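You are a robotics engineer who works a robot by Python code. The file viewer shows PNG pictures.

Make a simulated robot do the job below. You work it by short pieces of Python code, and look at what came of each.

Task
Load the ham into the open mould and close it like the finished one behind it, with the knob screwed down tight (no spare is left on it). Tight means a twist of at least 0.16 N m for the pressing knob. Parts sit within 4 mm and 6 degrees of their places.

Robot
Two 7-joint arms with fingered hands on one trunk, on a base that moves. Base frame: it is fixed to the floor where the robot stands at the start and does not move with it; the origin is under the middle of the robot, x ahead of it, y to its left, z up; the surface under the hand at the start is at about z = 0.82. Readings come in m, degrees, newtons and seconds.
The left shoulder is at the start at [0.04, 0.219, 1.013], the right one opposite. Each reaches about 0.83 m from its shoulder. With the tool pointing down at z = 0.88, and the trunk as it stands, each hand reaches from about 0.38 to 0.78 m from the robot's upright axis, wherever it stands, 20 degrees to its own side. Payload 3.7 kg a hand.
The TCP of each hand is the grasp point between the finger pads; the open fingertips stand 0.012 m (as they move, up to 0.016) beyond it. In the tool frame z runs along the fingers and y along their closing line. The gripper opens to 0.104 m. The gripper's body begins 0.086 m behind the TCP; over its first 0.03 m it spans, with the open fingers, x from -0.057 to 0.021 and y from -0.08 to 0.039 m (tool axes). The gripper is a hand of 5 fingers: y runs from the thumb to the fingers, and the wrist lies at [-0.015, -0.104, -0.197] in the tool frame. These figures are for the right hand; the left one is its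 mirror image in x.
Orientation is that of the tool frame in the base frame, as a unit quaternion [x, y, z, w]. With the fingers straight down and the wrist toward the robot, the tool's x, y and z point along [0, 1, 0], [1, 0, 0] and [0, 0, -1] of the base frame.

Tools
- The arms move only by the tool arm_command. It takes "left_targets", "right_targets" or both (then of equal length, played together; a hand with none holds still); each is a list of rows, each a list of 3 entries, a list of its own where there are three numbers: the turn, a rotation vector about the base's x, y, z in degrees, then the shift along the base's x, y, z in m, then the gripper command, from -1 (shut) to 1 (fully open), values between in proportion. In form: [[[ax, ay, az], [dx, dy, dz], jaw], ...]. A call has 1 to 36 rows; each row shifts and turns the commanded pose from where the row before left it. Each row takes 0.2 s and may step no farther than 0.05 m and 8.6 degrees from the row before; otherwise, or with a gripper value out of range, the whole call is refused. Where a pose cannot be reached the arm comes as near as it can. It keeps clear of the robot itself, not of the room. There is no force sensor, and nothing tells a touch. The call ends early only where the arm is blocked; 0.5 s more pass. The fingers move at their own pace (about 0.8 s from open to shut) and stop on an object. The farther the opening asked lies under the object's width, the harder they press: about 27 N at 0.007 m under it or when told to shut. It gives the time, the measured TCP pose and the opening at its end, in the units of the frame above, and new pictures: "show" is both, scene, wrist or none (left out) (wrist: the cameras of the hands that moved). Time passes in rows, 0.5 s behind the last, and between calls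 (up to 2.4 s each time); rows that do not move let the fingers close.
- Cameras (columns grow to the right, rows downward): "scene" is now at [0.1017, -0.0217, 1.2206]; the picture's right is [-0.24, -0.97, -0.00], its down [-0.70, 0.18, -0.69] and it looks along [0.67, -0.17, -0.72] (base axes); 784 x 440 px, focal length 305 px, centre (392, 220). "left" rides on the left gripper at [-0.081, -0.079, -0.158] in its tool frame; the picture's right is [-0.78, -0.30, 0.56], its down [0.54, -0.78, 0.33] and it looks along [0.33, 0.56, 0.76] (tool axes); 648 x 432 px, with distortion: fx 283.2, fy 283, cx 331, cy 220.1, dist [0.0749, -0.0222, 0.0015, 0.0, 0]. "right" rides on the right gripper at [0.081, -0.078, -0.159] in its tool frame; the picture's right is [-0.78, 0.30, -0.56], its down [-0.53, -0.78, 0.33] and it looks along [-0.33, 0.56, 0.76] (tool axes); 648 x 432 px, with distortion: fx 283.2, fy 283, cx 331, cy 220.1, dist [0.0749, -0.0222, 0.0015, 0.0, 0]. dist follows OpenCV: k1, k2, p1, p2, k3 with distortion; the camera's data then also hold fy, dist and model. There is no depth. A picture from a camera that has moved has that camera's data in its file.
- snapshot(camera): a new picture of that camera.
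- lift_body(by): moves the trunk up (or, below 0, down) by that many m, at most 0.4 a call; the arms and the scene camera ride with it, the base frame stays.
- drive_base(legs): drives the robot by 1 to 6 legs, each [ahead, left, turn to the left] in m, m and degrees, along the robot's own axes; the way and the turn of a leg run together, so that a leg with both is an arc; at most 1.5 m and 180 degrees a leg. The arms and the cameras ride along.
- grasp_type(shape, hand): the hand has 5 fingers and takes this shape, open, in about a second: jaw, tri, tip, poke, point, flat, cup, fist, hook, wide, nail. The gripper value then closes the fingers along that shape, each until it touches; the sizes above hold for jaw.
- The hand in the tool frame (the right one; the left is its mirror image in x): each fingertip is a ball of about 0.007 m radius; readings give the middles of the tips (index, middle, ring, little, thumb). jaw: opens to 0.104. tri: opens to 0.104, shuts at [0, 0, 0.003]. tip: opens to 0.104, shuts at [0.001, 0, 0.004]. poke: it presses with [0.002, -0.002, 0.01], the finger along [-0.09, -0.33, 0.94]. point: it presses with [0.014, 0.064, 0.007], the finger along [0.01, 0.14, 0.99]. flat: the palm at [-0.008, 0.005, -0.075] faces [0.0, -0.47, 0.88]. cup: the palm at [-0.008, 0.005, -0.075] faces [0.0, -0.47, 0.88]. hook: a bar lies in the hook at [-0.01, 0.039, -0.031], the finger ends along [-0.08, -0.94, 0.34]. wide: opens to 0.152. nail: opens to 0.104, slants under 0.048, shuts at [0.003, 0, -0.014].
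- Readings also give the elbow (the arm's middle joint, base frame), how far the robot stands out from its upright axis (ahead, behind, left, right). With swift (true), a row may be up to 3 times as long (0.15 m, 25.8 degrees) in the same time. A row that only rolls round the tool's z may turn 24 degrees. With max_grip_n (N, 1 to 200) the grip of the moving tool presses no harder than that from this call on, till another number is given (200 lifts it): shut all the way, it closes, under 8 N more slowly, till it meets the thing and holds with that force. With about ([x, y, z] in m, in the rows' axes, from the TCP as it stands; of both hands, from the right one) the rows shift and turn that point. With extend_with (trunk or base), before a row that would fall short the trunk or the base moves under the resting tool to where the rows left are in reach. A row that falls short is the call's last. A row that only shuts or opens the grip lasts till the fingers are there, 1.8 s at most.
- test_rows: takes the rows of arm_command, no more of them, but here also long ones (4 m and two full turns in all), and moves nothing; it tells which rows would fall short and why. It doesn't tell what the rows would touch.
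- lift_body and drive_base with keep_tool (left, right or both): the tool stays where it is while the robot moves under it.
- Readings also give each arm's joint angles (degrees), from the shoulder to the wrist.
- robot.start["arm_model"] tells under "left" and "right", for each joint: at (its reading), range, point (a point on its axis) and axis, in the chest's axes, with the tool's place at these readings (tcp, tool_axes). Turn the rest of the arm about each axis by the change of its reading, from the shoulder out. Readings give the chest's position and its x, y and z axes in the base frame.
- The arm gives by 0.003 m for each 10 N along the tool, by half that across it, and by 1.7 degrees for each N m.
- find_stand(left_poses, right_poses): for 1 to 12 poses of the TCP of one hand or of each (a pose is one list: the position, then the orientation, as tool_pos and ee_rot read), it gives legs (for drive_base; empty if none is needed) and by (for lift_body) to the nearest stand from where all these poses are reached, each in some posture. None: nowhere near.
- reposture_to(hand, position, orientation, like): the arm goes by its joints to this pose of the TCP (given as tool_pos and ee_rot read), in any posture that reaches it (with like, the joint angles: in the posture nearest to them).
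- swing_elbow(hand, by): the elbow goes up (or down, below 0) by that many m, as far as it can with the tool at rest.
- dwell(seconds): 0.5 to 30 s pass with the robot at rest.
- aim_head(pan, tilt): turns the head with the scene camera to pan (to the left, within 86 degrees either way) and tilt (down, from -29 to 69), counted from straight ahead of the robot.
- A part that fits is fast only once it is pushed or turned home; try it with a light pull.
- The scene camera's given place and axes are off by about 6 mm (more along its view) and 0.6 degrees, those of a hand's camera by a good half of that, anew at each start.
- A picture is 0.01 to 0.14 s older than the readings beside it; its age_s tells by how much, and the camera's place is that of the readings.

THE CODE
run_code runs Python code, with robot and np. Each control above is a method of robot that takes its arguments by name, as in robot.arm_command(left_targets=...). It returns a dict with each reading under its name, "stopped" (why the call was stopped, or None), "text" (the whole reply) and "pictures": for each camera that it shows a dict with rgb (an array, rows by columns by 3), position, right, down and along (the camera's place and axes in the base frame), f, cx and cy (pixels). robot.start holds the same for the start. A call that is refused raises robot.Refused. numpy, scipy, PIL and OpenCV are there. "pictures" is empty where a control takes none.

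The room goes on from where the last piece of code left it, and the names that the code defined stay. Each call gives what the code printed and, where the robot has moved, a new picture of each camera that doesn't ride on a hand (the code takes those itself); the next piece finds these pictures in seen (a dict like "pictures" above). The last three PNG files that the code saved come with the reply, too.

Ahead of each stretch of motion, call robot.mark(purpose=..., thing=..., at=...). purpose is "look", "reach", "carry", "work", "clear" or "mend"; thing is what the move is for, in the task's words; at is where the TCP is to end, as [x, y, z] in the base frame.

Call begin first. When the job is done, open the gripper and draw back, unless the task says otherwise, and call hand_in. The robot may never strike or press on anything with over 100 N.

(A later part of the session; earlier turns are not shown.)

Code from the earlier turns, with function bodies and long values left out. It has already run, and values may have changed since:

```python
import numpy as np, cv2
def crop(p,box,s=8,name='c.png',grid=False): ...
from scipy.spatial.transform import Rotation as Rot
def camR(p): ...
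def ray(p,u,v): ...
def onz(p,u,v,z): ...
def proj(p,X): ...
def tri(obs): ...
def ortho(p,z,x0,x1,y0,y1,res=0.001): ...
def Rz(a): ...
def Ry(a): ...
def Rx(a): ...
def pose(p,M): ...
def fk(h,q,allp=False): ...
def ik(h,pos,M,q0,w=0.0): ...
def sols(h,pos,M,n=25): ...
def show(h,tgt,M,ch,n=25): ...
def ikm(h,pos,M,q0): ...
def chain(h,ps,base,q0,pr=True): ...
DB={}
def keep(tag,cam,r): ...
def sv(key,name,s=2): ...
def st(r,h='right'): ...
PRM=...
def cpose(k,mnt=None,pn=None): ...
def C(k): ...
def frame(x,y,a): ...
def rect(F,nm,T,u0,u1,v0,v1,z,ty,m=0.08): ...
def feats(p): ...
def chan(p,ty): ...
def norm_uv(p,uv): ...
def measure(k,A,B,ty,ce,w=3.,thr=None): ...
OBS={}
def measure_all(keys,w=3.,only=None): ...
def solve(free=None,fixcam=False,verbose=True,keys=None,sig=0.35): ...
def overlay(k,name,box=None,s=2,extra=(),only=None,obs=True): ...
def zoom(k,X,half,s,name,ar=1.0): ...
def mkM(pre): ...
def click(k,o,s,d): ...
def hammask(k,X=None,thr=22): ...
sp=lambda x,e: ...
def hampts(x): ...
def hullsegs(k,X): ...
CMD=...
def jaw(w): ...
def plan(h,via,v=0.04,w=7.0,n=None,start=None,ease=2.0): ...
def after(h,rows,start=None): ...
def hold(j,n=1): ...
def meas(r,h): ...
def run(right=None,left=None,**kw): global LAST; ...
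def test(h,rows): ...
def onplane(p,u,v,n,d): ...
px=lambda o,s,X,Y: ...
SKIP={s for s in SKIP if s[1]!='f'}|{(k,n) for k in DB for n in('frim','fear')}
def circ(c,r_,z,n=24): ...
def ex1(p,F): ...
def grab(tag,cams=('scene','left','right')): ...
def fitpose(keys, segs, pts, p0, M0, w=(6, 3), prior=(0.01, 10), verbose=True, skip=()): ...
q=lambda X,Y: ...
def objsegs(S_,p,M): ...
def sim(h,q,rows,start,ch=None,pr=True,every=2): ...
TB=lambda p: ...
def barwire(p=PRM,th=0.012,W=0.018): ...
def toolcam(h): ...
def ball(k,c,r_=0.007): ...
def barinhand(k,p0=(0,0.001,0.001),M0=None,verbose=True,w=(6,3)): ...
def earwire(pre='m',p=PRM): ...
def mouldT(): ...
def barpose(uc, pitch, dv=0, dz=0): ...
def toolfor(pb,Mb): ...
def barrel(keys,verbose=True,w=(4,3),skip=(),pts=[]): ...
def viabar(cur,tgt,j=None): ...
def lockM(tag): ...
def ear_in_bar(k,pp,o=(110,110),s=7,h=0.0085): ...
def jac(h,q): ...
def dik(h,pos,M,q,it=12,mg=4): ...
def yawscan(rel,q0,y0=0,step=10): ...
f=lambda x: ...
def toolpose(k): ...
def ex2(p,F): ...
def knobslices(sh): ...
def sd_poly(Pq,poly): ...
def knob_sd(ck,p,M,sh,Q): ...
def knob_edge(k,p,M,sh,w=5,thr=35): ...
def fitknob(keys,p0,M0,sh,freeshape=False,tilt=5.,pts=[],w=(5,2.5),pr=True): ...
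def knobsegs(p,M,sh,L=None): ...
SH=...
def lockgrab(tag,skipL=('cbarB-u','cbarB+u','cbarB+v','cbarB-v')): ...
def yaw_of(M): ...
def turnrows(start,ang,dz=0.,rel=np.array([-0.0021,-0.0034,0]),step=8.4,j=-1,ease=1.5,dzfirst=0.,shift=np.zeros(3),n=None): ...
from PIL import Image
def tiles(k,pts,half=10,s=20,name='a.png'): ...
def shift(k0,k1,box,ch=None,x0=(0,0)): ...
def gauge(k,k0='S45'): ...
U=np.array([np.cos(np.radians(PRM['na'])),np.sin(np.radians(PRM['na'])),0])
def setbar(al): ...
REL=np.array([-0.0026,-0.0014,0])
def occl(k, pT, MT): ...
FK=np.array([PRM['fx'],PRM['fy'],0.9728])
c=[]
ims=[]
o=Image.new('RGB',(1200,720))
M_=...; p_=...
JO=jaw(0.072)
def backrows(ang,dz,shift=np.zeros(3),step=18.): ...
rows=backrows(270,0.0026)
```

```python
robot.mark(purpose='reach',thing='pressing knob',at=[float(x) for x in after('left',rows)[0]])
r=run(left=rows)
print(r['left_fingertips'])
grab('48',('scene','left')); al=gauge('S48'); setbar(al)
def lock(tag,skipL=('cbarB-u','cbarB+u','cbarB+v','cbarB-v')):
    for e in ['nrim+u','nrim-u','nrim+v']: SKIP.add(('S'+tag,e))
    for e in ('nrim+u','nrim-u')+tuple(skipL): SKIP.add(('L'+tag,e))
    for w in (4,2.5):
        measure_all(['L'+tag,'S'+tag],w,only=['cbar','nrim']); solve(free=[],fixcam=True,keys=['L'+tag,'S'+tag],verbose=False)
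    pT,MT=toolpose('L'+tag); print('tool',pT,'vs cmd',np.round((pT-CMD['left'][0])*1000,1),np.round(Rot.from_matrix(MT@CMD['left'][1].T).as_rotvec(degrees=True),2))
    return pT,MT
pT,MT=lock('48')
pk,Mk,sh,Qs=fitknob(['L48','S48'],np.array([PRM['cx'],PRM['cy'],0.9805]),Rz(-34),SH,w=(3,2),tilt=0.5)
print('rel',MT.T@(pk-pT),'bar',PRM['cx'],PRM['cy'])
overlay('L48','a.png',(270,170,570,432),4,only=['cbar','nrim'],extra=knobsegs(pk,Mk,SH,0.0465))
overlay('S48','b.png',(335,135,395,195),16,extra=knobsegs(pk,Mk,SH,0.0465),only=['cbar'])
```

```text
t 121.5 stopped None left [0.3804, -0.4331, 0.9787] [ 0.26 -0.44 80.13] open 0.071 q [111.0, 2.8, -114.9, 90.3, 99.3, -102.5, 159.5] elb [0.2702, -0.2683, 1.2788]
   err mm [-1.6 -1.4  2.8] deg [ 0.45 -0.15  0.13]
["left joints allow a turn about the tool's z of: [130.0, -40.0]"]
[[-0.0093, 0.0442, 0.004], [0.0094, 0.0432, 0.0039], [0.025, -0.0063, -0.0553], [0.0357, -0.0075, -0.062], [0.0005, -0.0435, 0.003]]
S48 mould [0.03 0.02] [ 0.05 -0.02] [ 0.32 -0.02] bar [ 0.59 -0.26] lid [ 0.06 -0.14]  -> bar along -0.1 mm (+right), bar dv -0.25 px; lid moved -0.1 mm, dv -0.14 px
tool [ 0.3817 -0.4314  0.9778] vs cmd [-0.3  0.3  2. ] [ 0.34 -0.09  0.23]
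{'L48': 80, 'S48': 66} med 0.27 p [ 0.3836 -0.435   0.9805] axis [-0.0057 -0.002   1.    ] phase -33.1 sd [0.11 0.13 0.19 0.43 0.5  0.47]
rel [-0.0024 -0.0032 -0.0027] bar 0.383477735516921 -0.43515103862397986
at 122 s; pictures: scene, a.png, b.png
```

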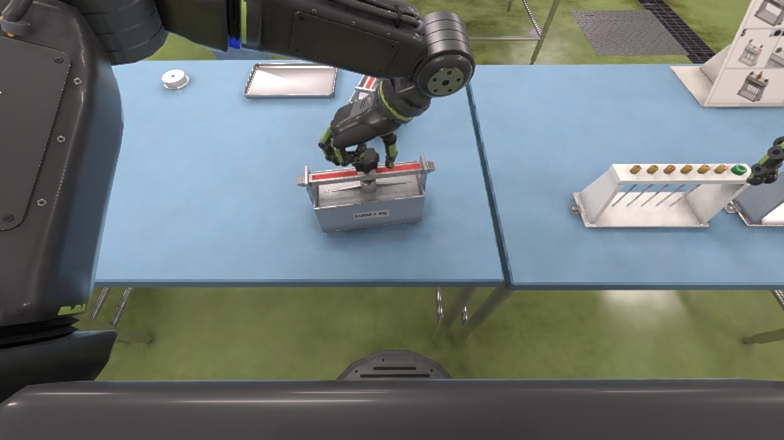

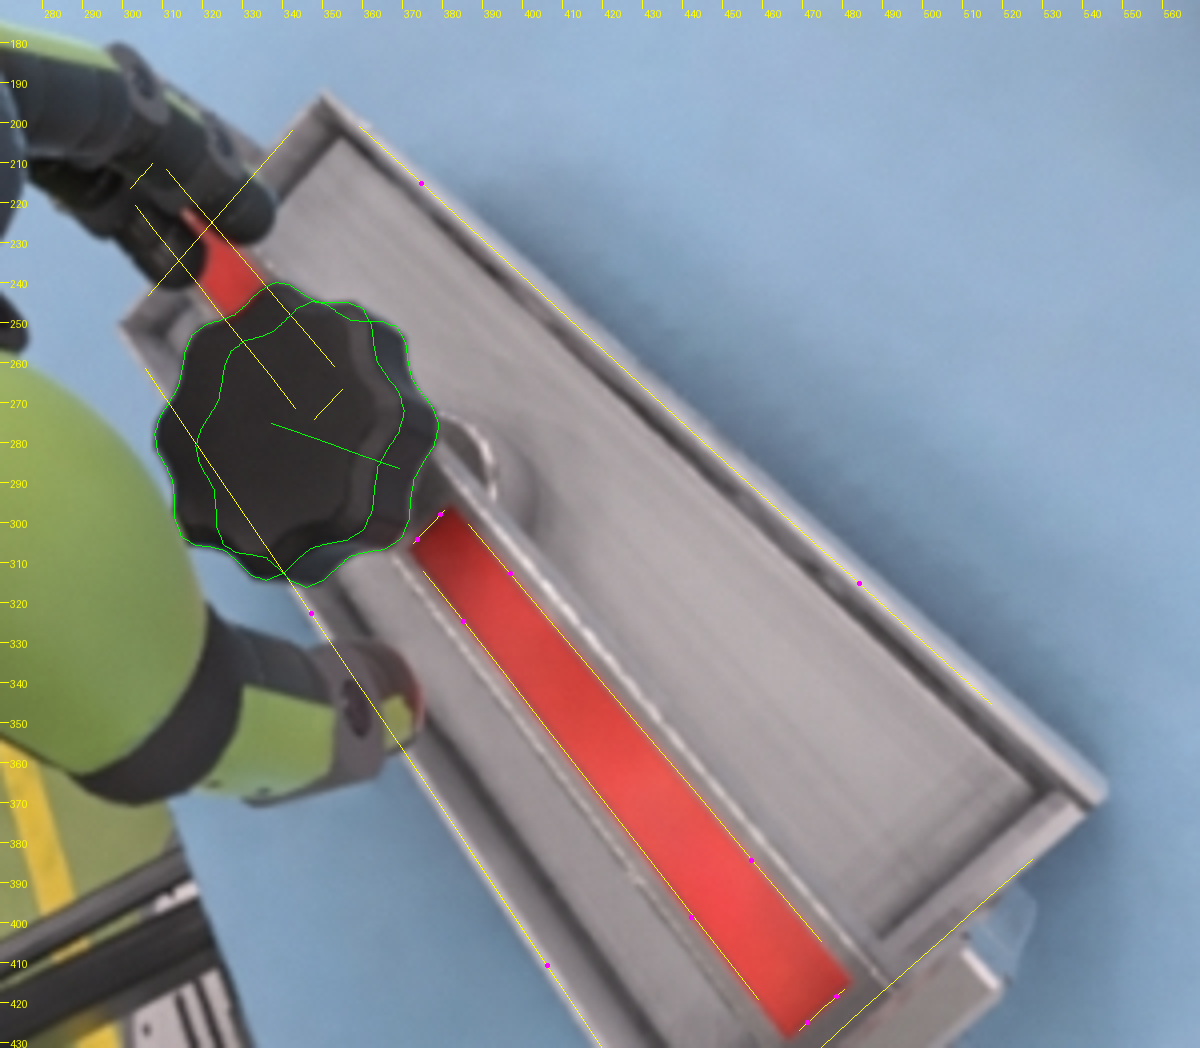

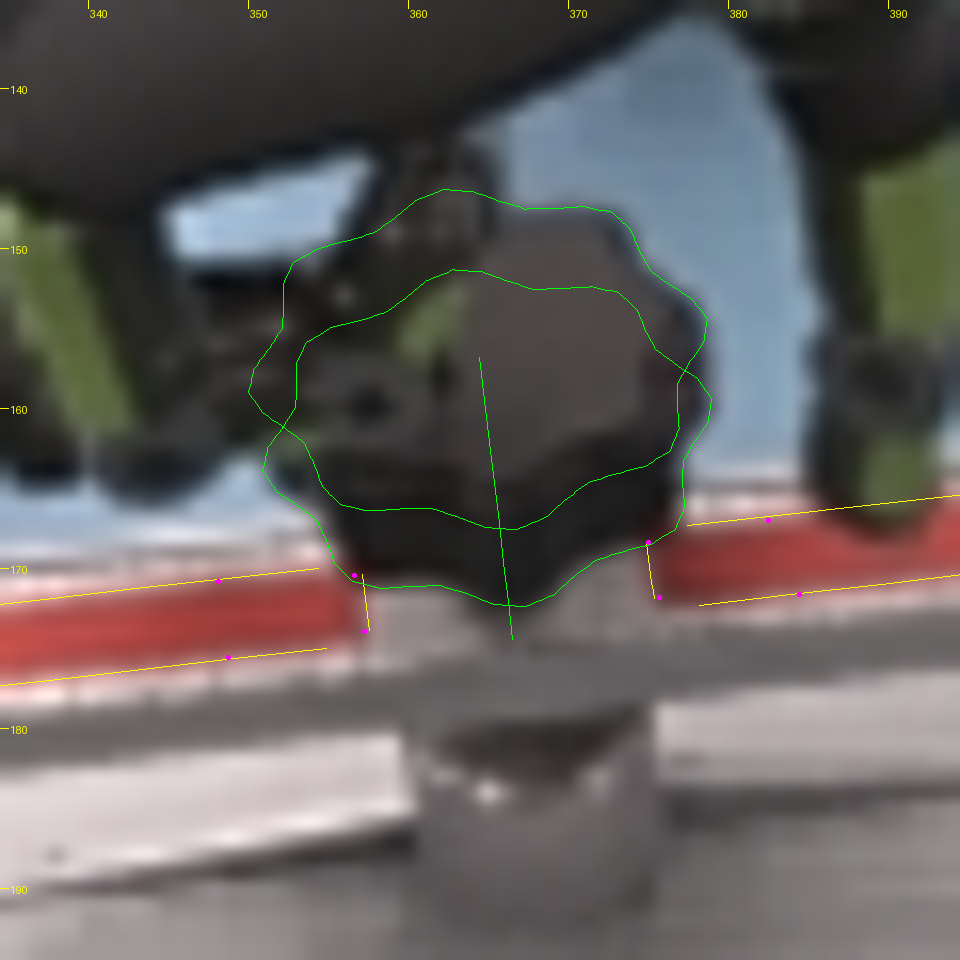

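```python
rows=[[[0,0,0],[0,0,0],-1]]+turnrows(CMD['left'],-270,dz=-0.0023,rel=REL); print(len(rows))
robot.mark(purpose='work',thing='pressing knob',at=[float(x) for x in after('left',rows)[0]])
r=run(left=rows)
grab('49',('scene','left'))
print(r['left_fingertips']); al=gauge('S49'); setbar(al)
overlay('L49','a.png',(240,140,540,432),4,only=['cbar','nrim'])
```

```text
35
t 130.0 stopped None left [0.3796, -0.438, 0.9753] [  0.84   0.12 169.45] open 0.0324 q [94.4, 6.5, -98.6, 59.8, 124.3, -112.5, -133.9] elb [0.2851, -0.2469, 1.1926]
   err mm [-2.9 -2.1  1.7] deg [-0.03  0.57 -0.55]
["left joints allow a turn about the tool's z of: [40.0, -130.0]"]
[[-0.009, 0.0256, 0.0042], [0.0091, 0.0233, 0.0043], [0.0246, -0.0042, -0.0647], [0.0367, -0.0067, -0.0706], [0.0008, -0.0285, 0.0035]]
S49 mould [0.   0.06] [0.08 0.01] [-0.39  0.19] bar [-0.1  -0.12] lid [ 0.11 -0.2 ]  -> bar along -0.9 mm (+right), bar dv -0.20 px; lid moved 0.4 mm, dv -0.29 px
at 130 s; pictures: scene, a.png
```

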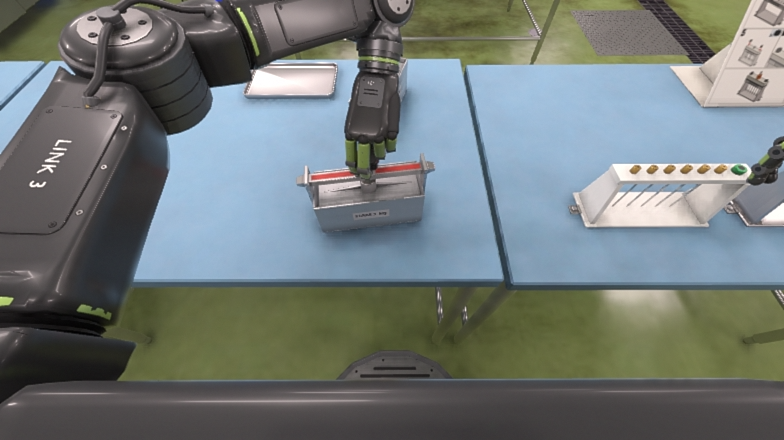

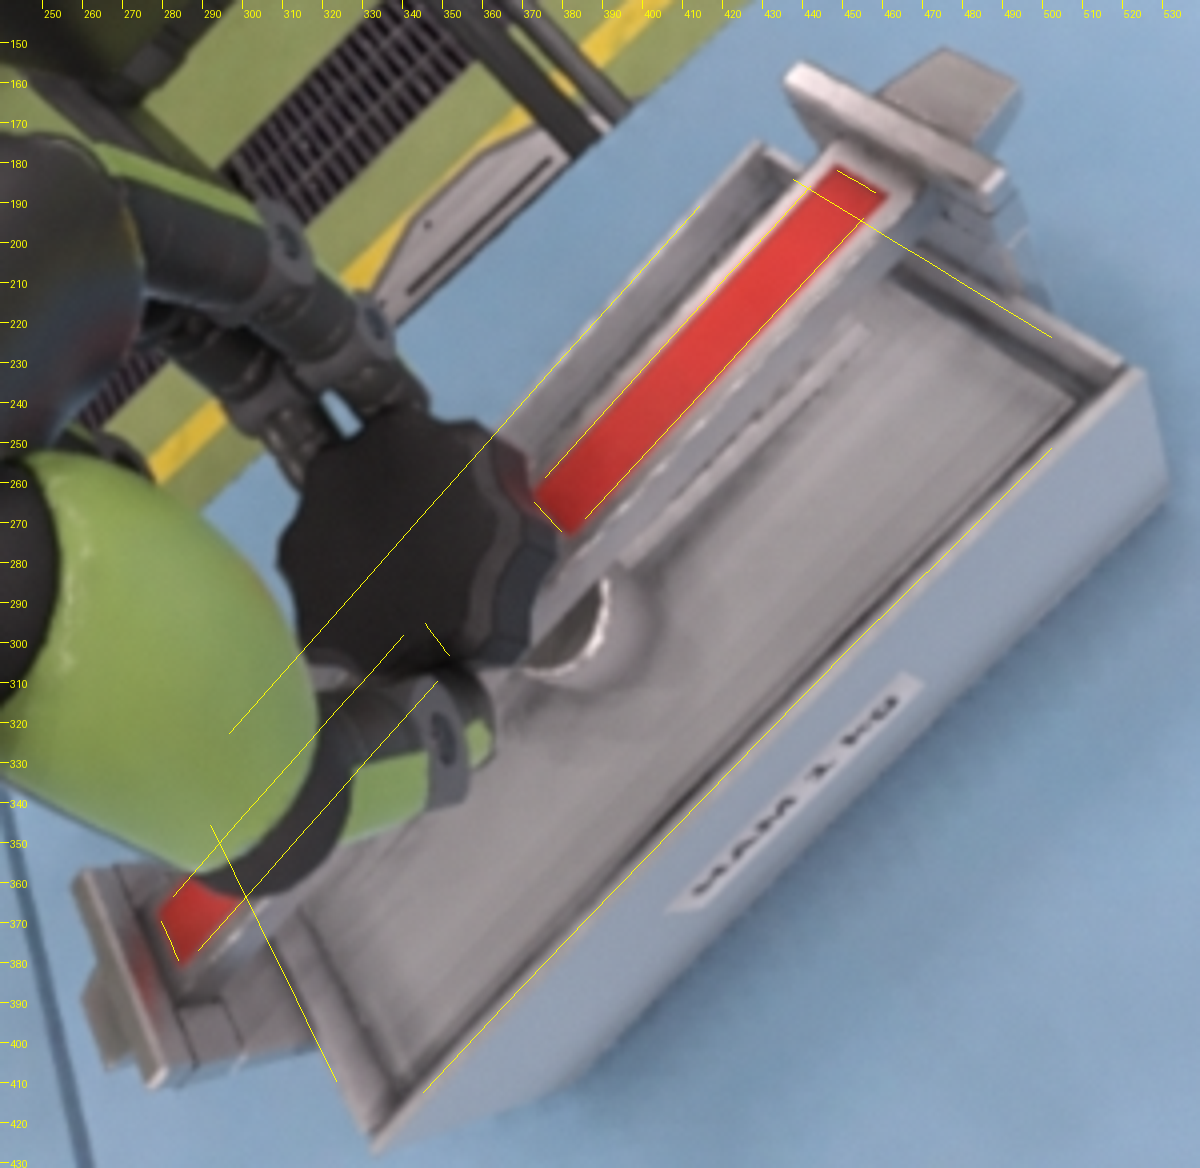

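```python
def back_and_measure(tag,zguess,ph,shift=np.zeros(3),ang=270,dz=0.):
    global pk,Mk,pT,MT,al
    rows=backrows(ang,dz,shift)
    if dz==0: rows=rows[1:]
    robot.mark(purpose='reach',thing='pressing knob',at=[float(x) for x in after('left',rows)[0]])
    r=run(left=rows)
    grab(tag,('scene','left')); al=gauge('S'+tag); setbar(al)
    pT,MT=lock(tag)
    pk,Mk,sh,Qs=fitknob(['L'+tag,'S'+tag],np.array([PRM['cx'],PRM['cy'],zguess]),Rz(ph),SH,w=(3,2),tilt=0.5)
    print('rel',MT.T@(pk-pT),'bar',PRM['cx'],PRM['cy'])
    overlay('L'+tag,'a.png',(270,170,570,432),4,only=['cbar','nrim'],extra=knobsegs(pk,Mk,SH,0.0465))
    overlay('S'+tag,'b.png',(290,135,445,240),7,extra=knobsegs(pk,Mk,SH,0.0465),only=['cbar'])
back_and_measure('50',0.978,-33,shift=U*0.0005)
```

```text
t 135.1 stopped None left [0.3818, -0.4342, 0.9742] [ 0.   -0.35 79.79] open 0.0733 q [109.2, 3.3, -113.5, 90.3, 97.2, -103.6, 159.7] elb [0.2763, -0.2697, 1.2694]
   err mm [-0.3 -2.   0.6] deg [ 0.21 -0.25 -0.21]
["left joints allow a turn about the tool's z of: [130.0, -40.0]"]
S50 mould [0.14 0.39] [0.17 0.34] [0.39 0.47] bar [0.76 0.3 ] lid [0.28 0.25]  -> bar along 0.1 mm (+right), bar dv -0.10 px; lid moved 0.1 mm, dv -0.15 px
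tool [ 0.3825 -0.4325  0.9741] vs cmd [ 0.4 -0.2  0.5] [ 0.27 -0.17 -0.2 ]
{'L50': 78, 'S50': 56} med 0.31 p [ 0.3836 -0.4353  0.9785] axis [-0.0075 -0.0017  1.    ] phase -33.5 sd [0.12 0.14 0.2  0.44 0.56 0.5 ]
rel [-0.0016 -0.0026 -0.0044] bar 0.38349578631907855 -0.4352802648818264
at 135 s; pictures: scene, a.png, b.png
```

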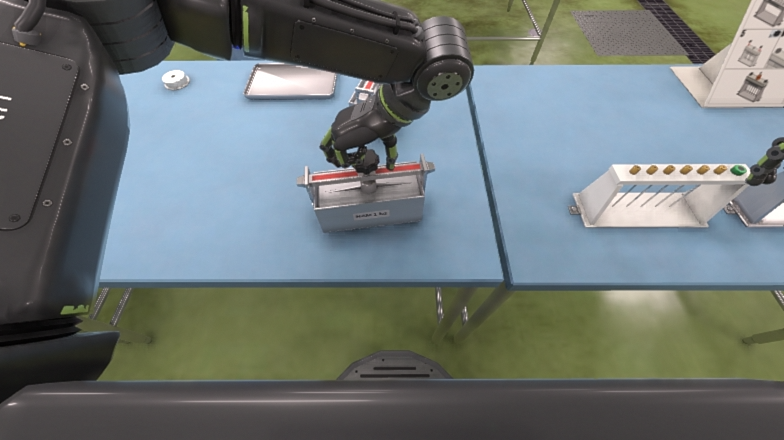

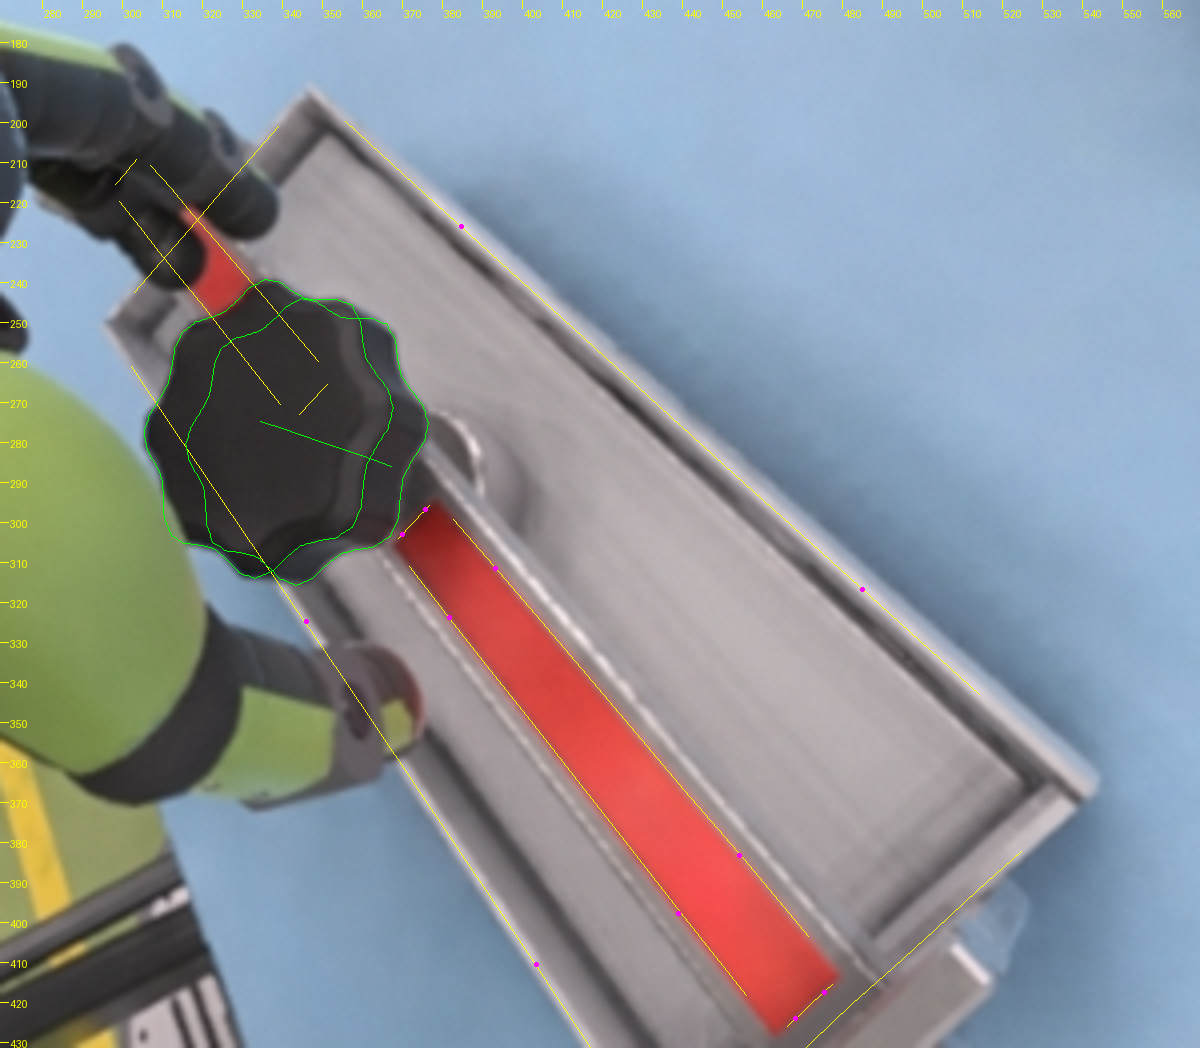

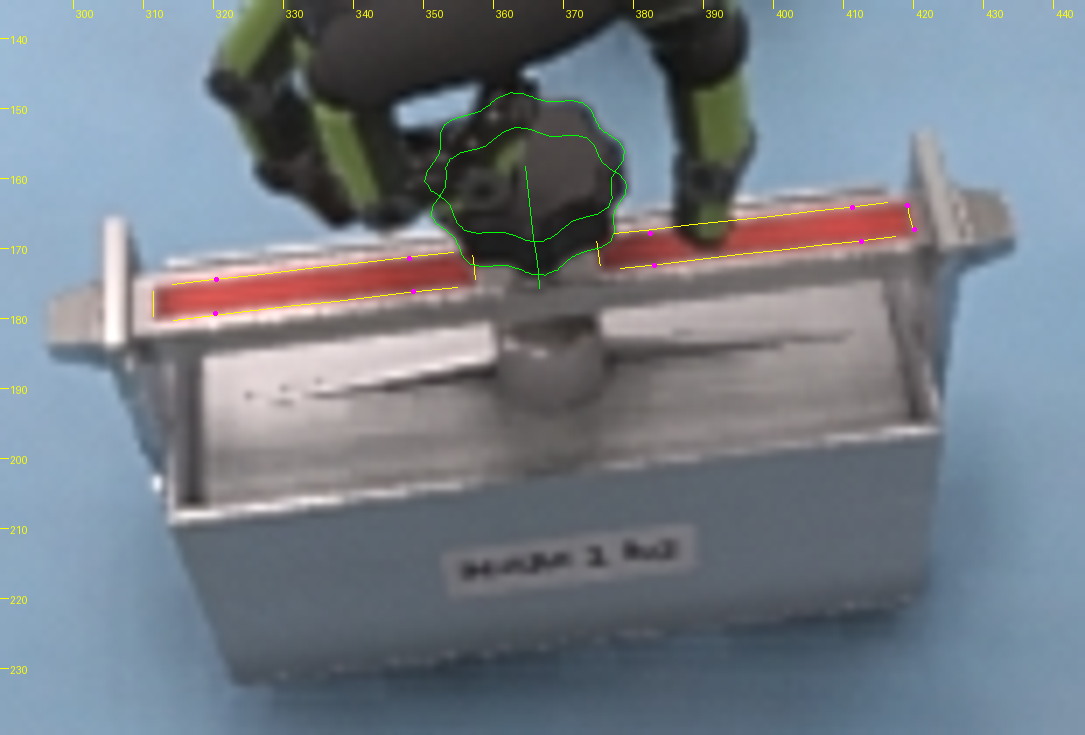

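```python
def stroke(tag,ang=-270,close=True,shift=np.zeros(3),dz=None,step=8.4,**kw):
    global al
    rows=([[[0,0,0],[0,0,0],-1]] if close else [])+turnrows(CMD['left'],ang,dz=(ang/360*0.0028 if dz is None else dz),rel=REL,shift=shift,step=step)
    robot.mark(purpose='work',thing='pressing knob',at=[float(x) for x in after('left',rows)[0]])
    r=run(left=rows,**kw)
    grab(tag,('scene','left'))
    print(r['left_fingertips']); al=gauge('S'+tag); setbar(al)
    return r
r=stroke('51')
overlay('L51','a.png',(240,140,540,432),4,only=['cbar','nrim'])
```

```text
t 143.4 stopped None left [0.3804, -0.4394, 0.9715] [  0.72  -0.24 169.45] open 0.0343 q [94.0, 6.4, -98.3, 59.8, 123.6, -112.4, -133.6] elb [0.2887, -0.249, 1.1934]
   err mm [-2.2 -3.   0. ] deg [ 0.2   0.47 -0.55]
["left joints allow a turn about the tool's z of: [40.0, -130.0]"]
[[-0.009, 0.0258, 0.0047], [0.0101, 0.0228, 0.004], [0.026, -0.0032, -0.0643], [0.0374, -0.0051, -0.0713], [-0.0004, -0.0288, 0.0029]]
S51 mould [-0.11 -0.08] [-0.26 -0.16] [-0.28 -0.25] bar [ 0.5 -0.5] lid [ 0.11 -0.36]  -> bar along 0.4 mm (+right), bar dv -0.34 px; lid moved 0.6 mm, dv -0.20 px
at 143 s; pictures: scene, a.png
```

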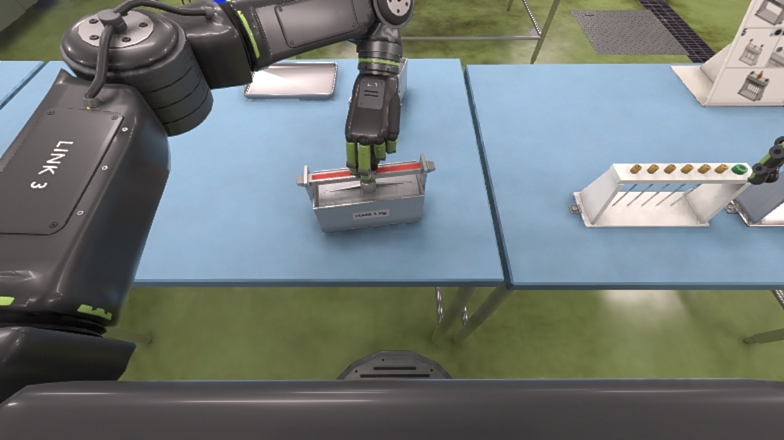

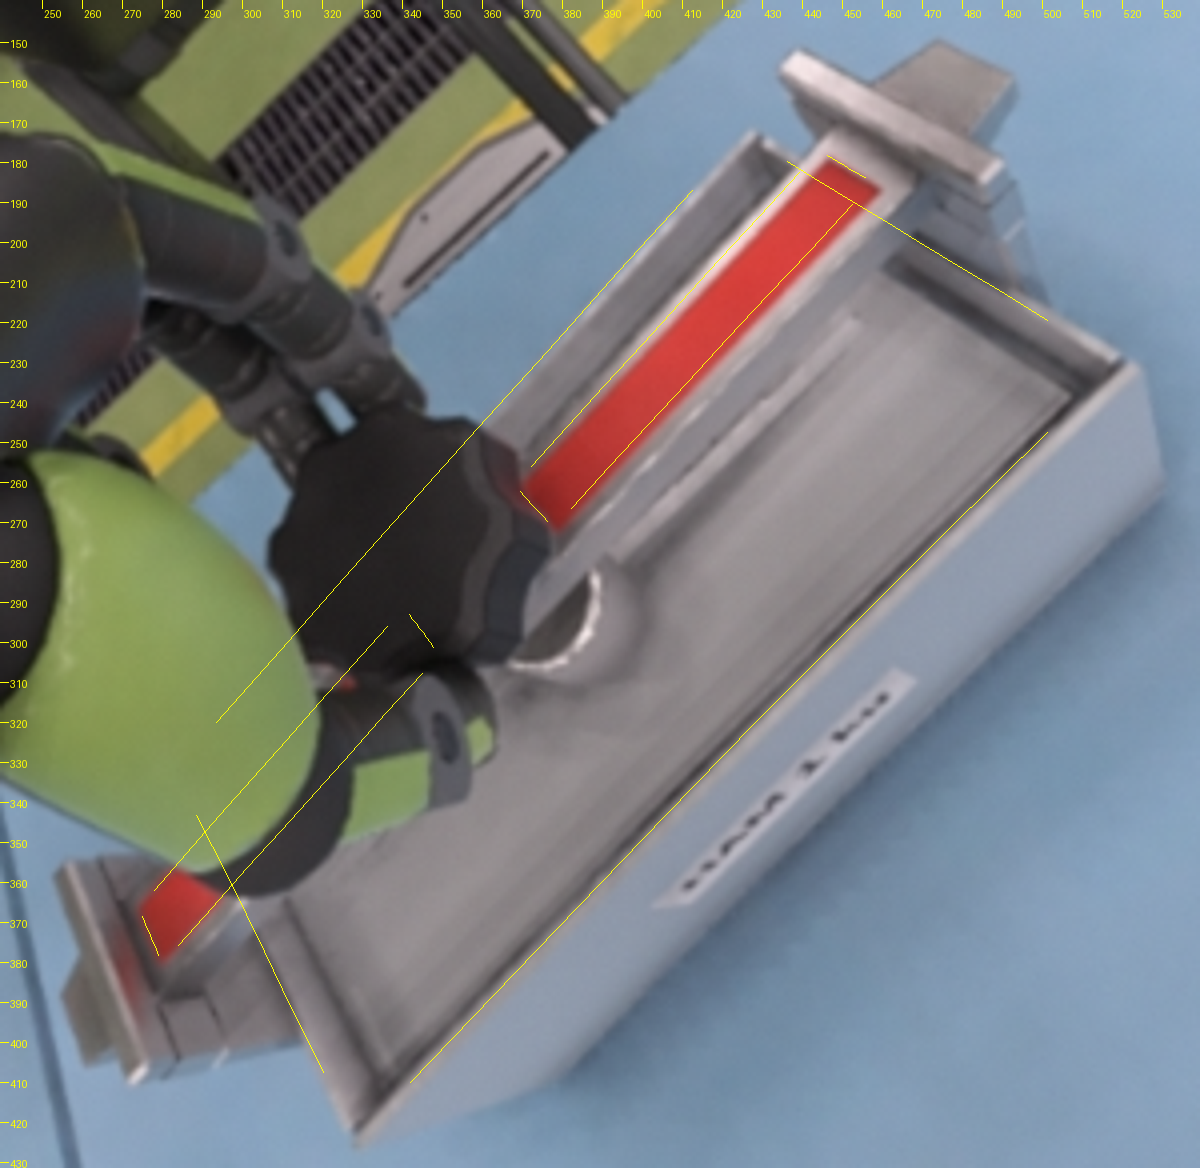

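```python
back_and_measure('52',0.9763,-33)
```

```text
t 148.4 stopped None left [0.3818, -0.4333, 0.9704] [ 0.   -0.18 79.56] open 0.0717 q [107.8, 3.7, -112.7, 90.4, 96.0, -104.4, 159.9] elb [0.2803, -0.2636, 1.2636]
   err mm [-0.3 -1.1 -1.1] deg [ 0.1  -0.12 -0.44]
["left joints allow a turn about the tool's z of: [130.0, -20.0]"]
S52 mould [-0.02  0.87] [0.13 0.94] [0.05 0.91] bar [0.97 0.76] lid [0.32 0.64]  -> bar along 0.8 mm (+right), bar dv -0.14 px; lid moved 0.5 mm, dv -0.26 px
tool [ 0.382  -0.4319  0.9703] vs cmd [-0.1  0.3 -1.1] [ 0.33 -0.   -0.35]
{'L52': 69, 'S52': 55} med 0.28 p [ 0.3836 -0.4358  0.9758] axis [-0.0083 -0.0026  1.    ] phase -33.1 sd [0.13 0.14 0.21 0.45 0.58 0.51]
rel [-0.0023 -0.0035 -0.0054] bar 0.3835933581584716 -0.43597878473517865
at 148 s; pictures: scene, a.png, b.png
```

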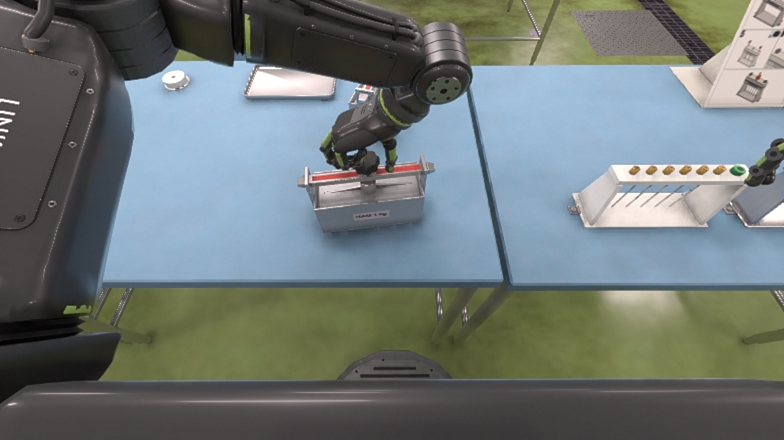

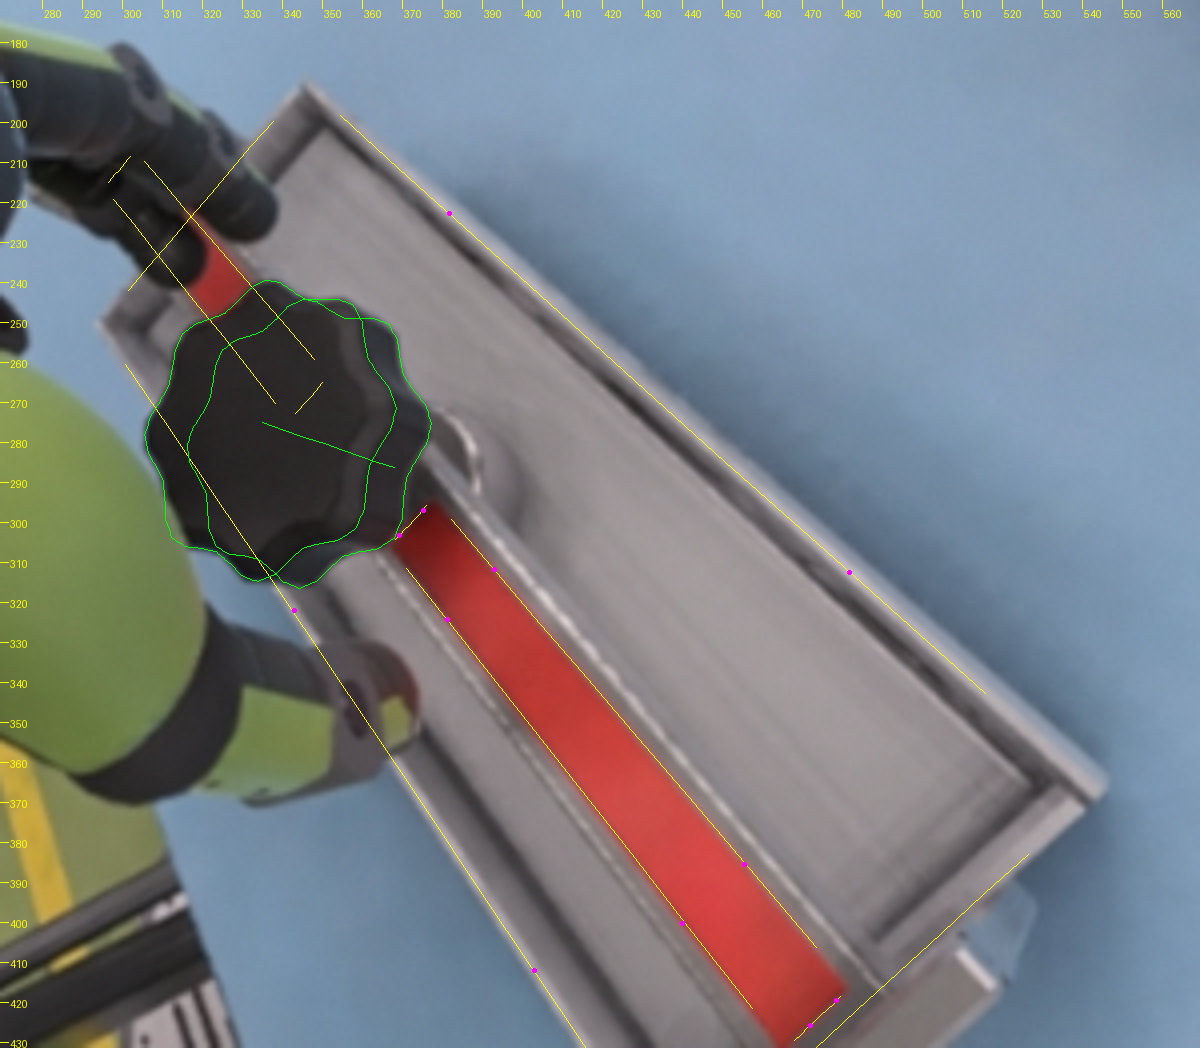

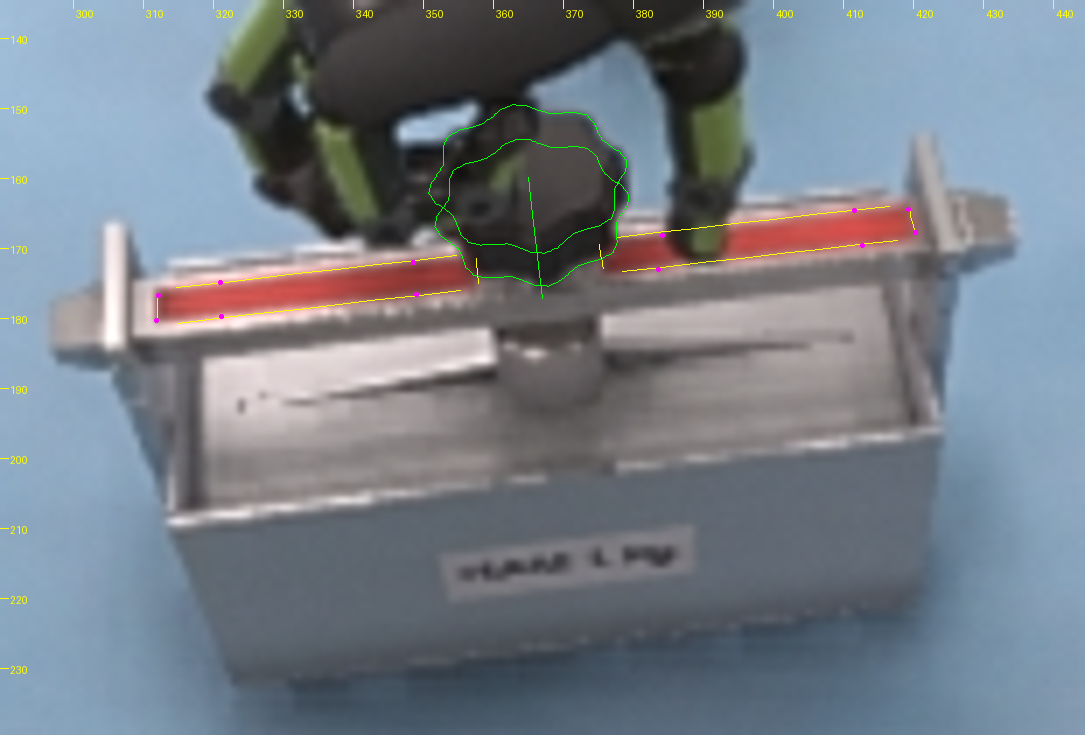

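```python
r=stroke('53',-180,max_grip_n=10,dz=-0.0008)
print('knob in hand shift',shift('L52','L53',(345,248,380,305)))
overlay('L53','a.png',None,2,only=['cbar','nrim'])
```

```text
t 154.6 stopped None left [0.3856, -0.4395, 0.9702] [  -0.28    0.09 -100.33] open 0.0369 q [97.2, 34.2, -101.6, 92.4, 125.3, -57.1, -54.0] elb [0.2464, -0.104, 1.2061]
   err mm [-1.1 -3.6 -0.5] deg [-0.09  0.24 -0.33]
["left joints allow a turn about the tool's z of: [130.0, -40.0]"]
[[-0.0093, 0.0251, 0.0037], [0.009, 0.0228, 0.004], [0.0255, -0.0048, -0.0646], [0.0372, -0.0049, -0.0709], [0.0001, -0.0308, 0.0032]]
S53 mould [0.65 1.01] [0.84 1.  ] [0.67 1.19] bar [1.05 1.  ] lid [1.36 0.59]  -> bar along -0.3 mm (+right), bar dv -0.06 px; lid moved 1.2 mm, dv -0.47 px
knob in hand shift [1.7984 0.4037]
at 155 s; pictures: scene, a.png
```

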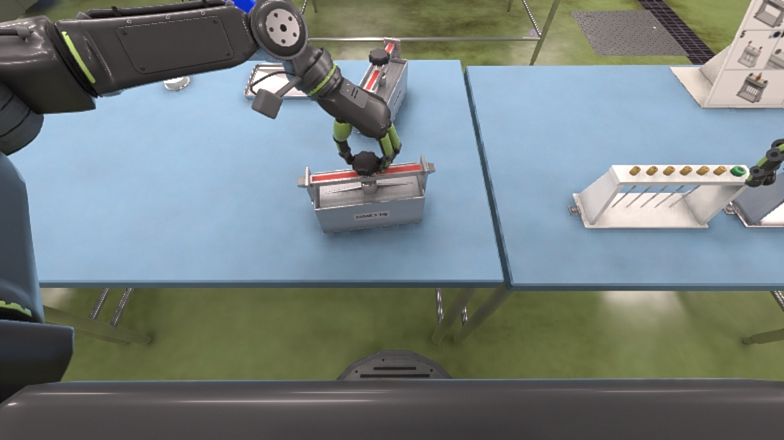

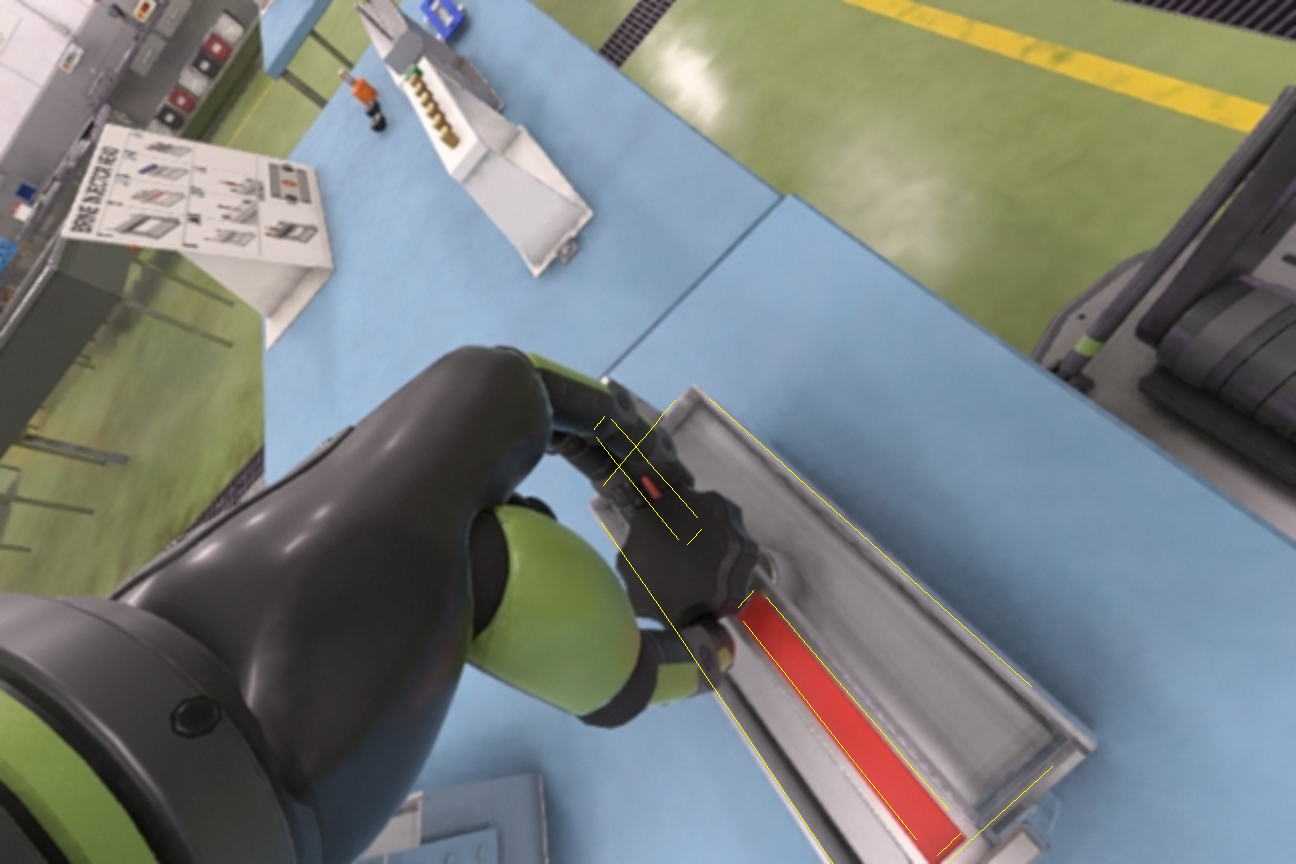

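```python
pT,MT=lock('53',skipL=('cbarA-u','cbarA+u','cbarA+v','cbarA-v','cbarB-u'))
pk,Mk,sh,Qs=fitknob(['L53','S53'],np.array([PRM['cx'],PRM['cy'],0.9743]),Rz(-33),SH,w=(3,2),tilt=0.5)
print('rel',MT.T@(pk-pT),'bar',PRM['cx'],PRM['cy'])
overlay('L53','a.png',(270,170,570,432),4,only=['cbar','nrim'],extra=knobsegs(pk,Mk,SH,0.0465))
crop(DB['S53'],(290,135,445,240),8,'b.png',True)
```

```text
tool [ 0.3847 -0.44    0.9707] vs cmd [-2.  -4.1  0. ] [-0.14  0.17 -0.34]
{'L53': 44, 'S53': 55} med 0.28 p [ 0.3828 -0.4352  0.9747] axis [-0.0015 -0.001   1.    ] phase -31.3 sd [0.17 0.22 0.36 0.46 0.46 0.61]
rel [-0.0027 -0.0044 -0.004 ] bar 0.38344530869322485 -0.4349188939778013
at 155 s; pictures: a.png, b.png
```

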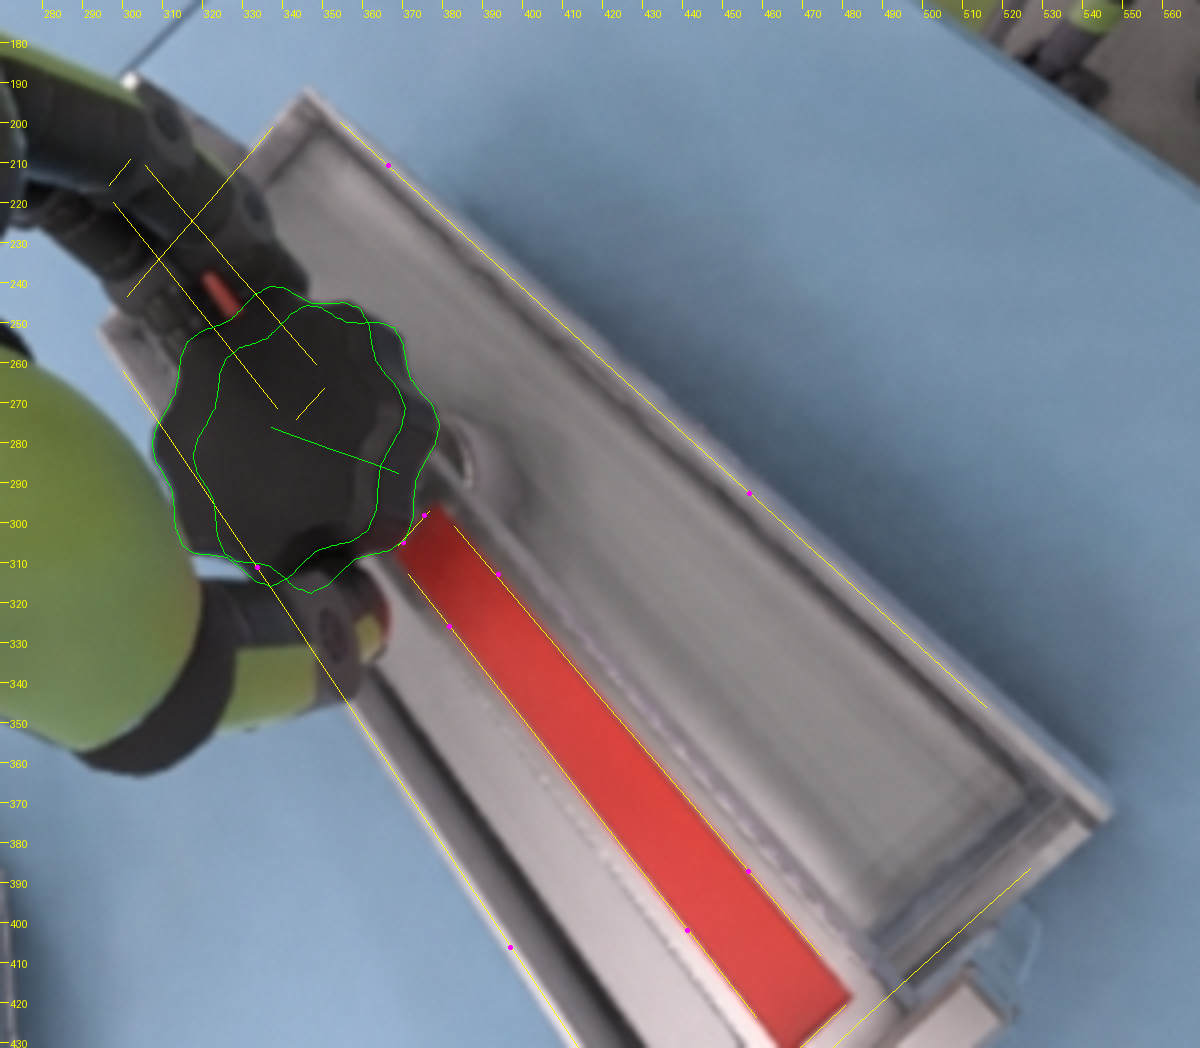

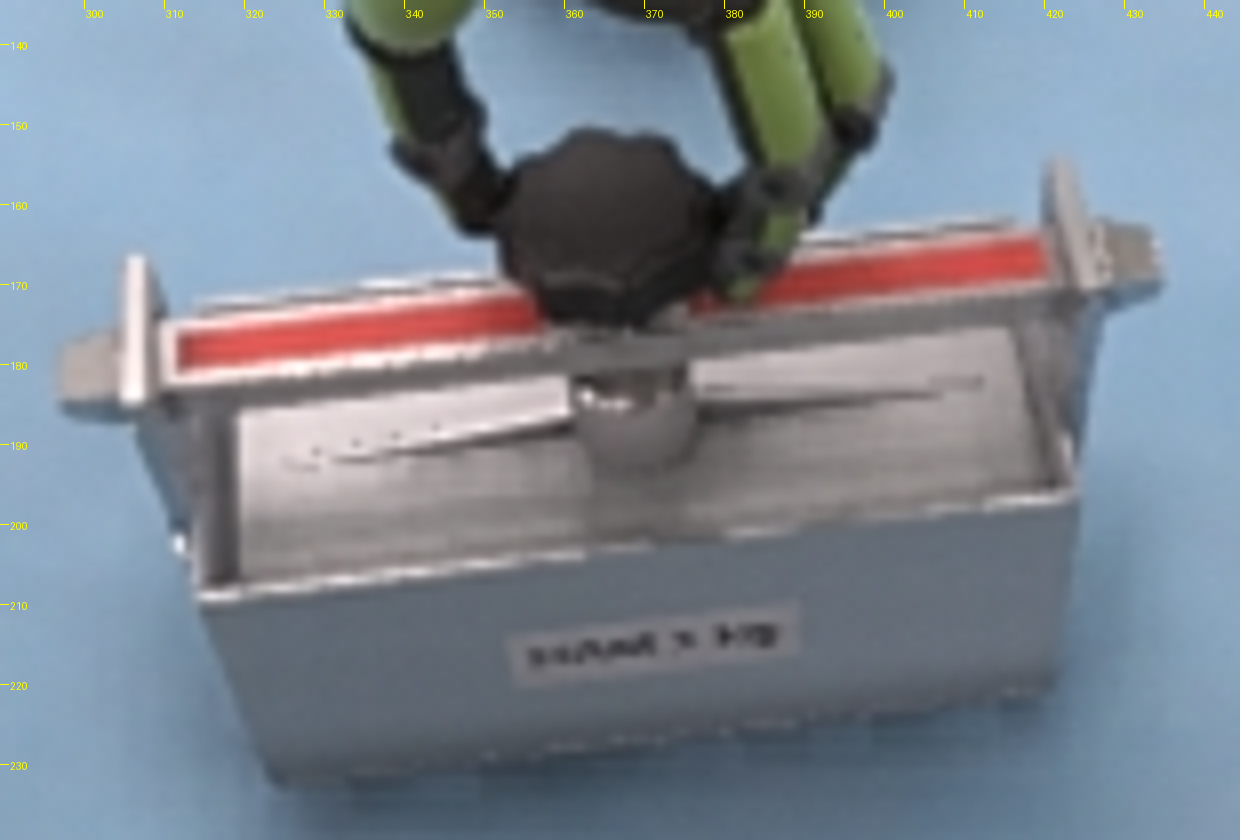

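```python
r=stroke('54',-90,close=False,dz=-0.0006)
overlay('L54','a.png',(240,140,540,432),4,only=['cbar','nrim'])
crop(DB['S54'],(290,135,445,240),8,'b.png',True)
```

```text
t 157.6 stopped None left [0.3824, -0.4377, 0.9701] [  0.12  -0.12 169.45] open 0.0361 q [92.8, 6.6, -97.4, 60.0, 122.1, -112.1, -133.6] elb [0.2903, -0.2459, 1.1901]
   err mm [-0.2 -1.3  0. ] deg [ 0.09  0.07 -0.55]
["left joints allow a turn about the tool's z of: [40.0, -130.0]"]
[[-0.0104, 0.0263, 0.0041], [0.0083, 0.0246, 0.0038], [0.0255, -0.0048, -0.0646], [0.0372, -0.0049, -0.0709], [-0.0004, -0.0301, 0.0034]]
S54 mould [0.39 1.26] [0.45 1.33] [-0.1   1.23] bar [1.   0.81] lid [0.34 1.21]  -> bar along 0.5 mm (+right), bar dv -0.46 px; lid moved 0.2 mm, dv -0.06 px
at 158 s; pictures: scene, a.png, b.png
```

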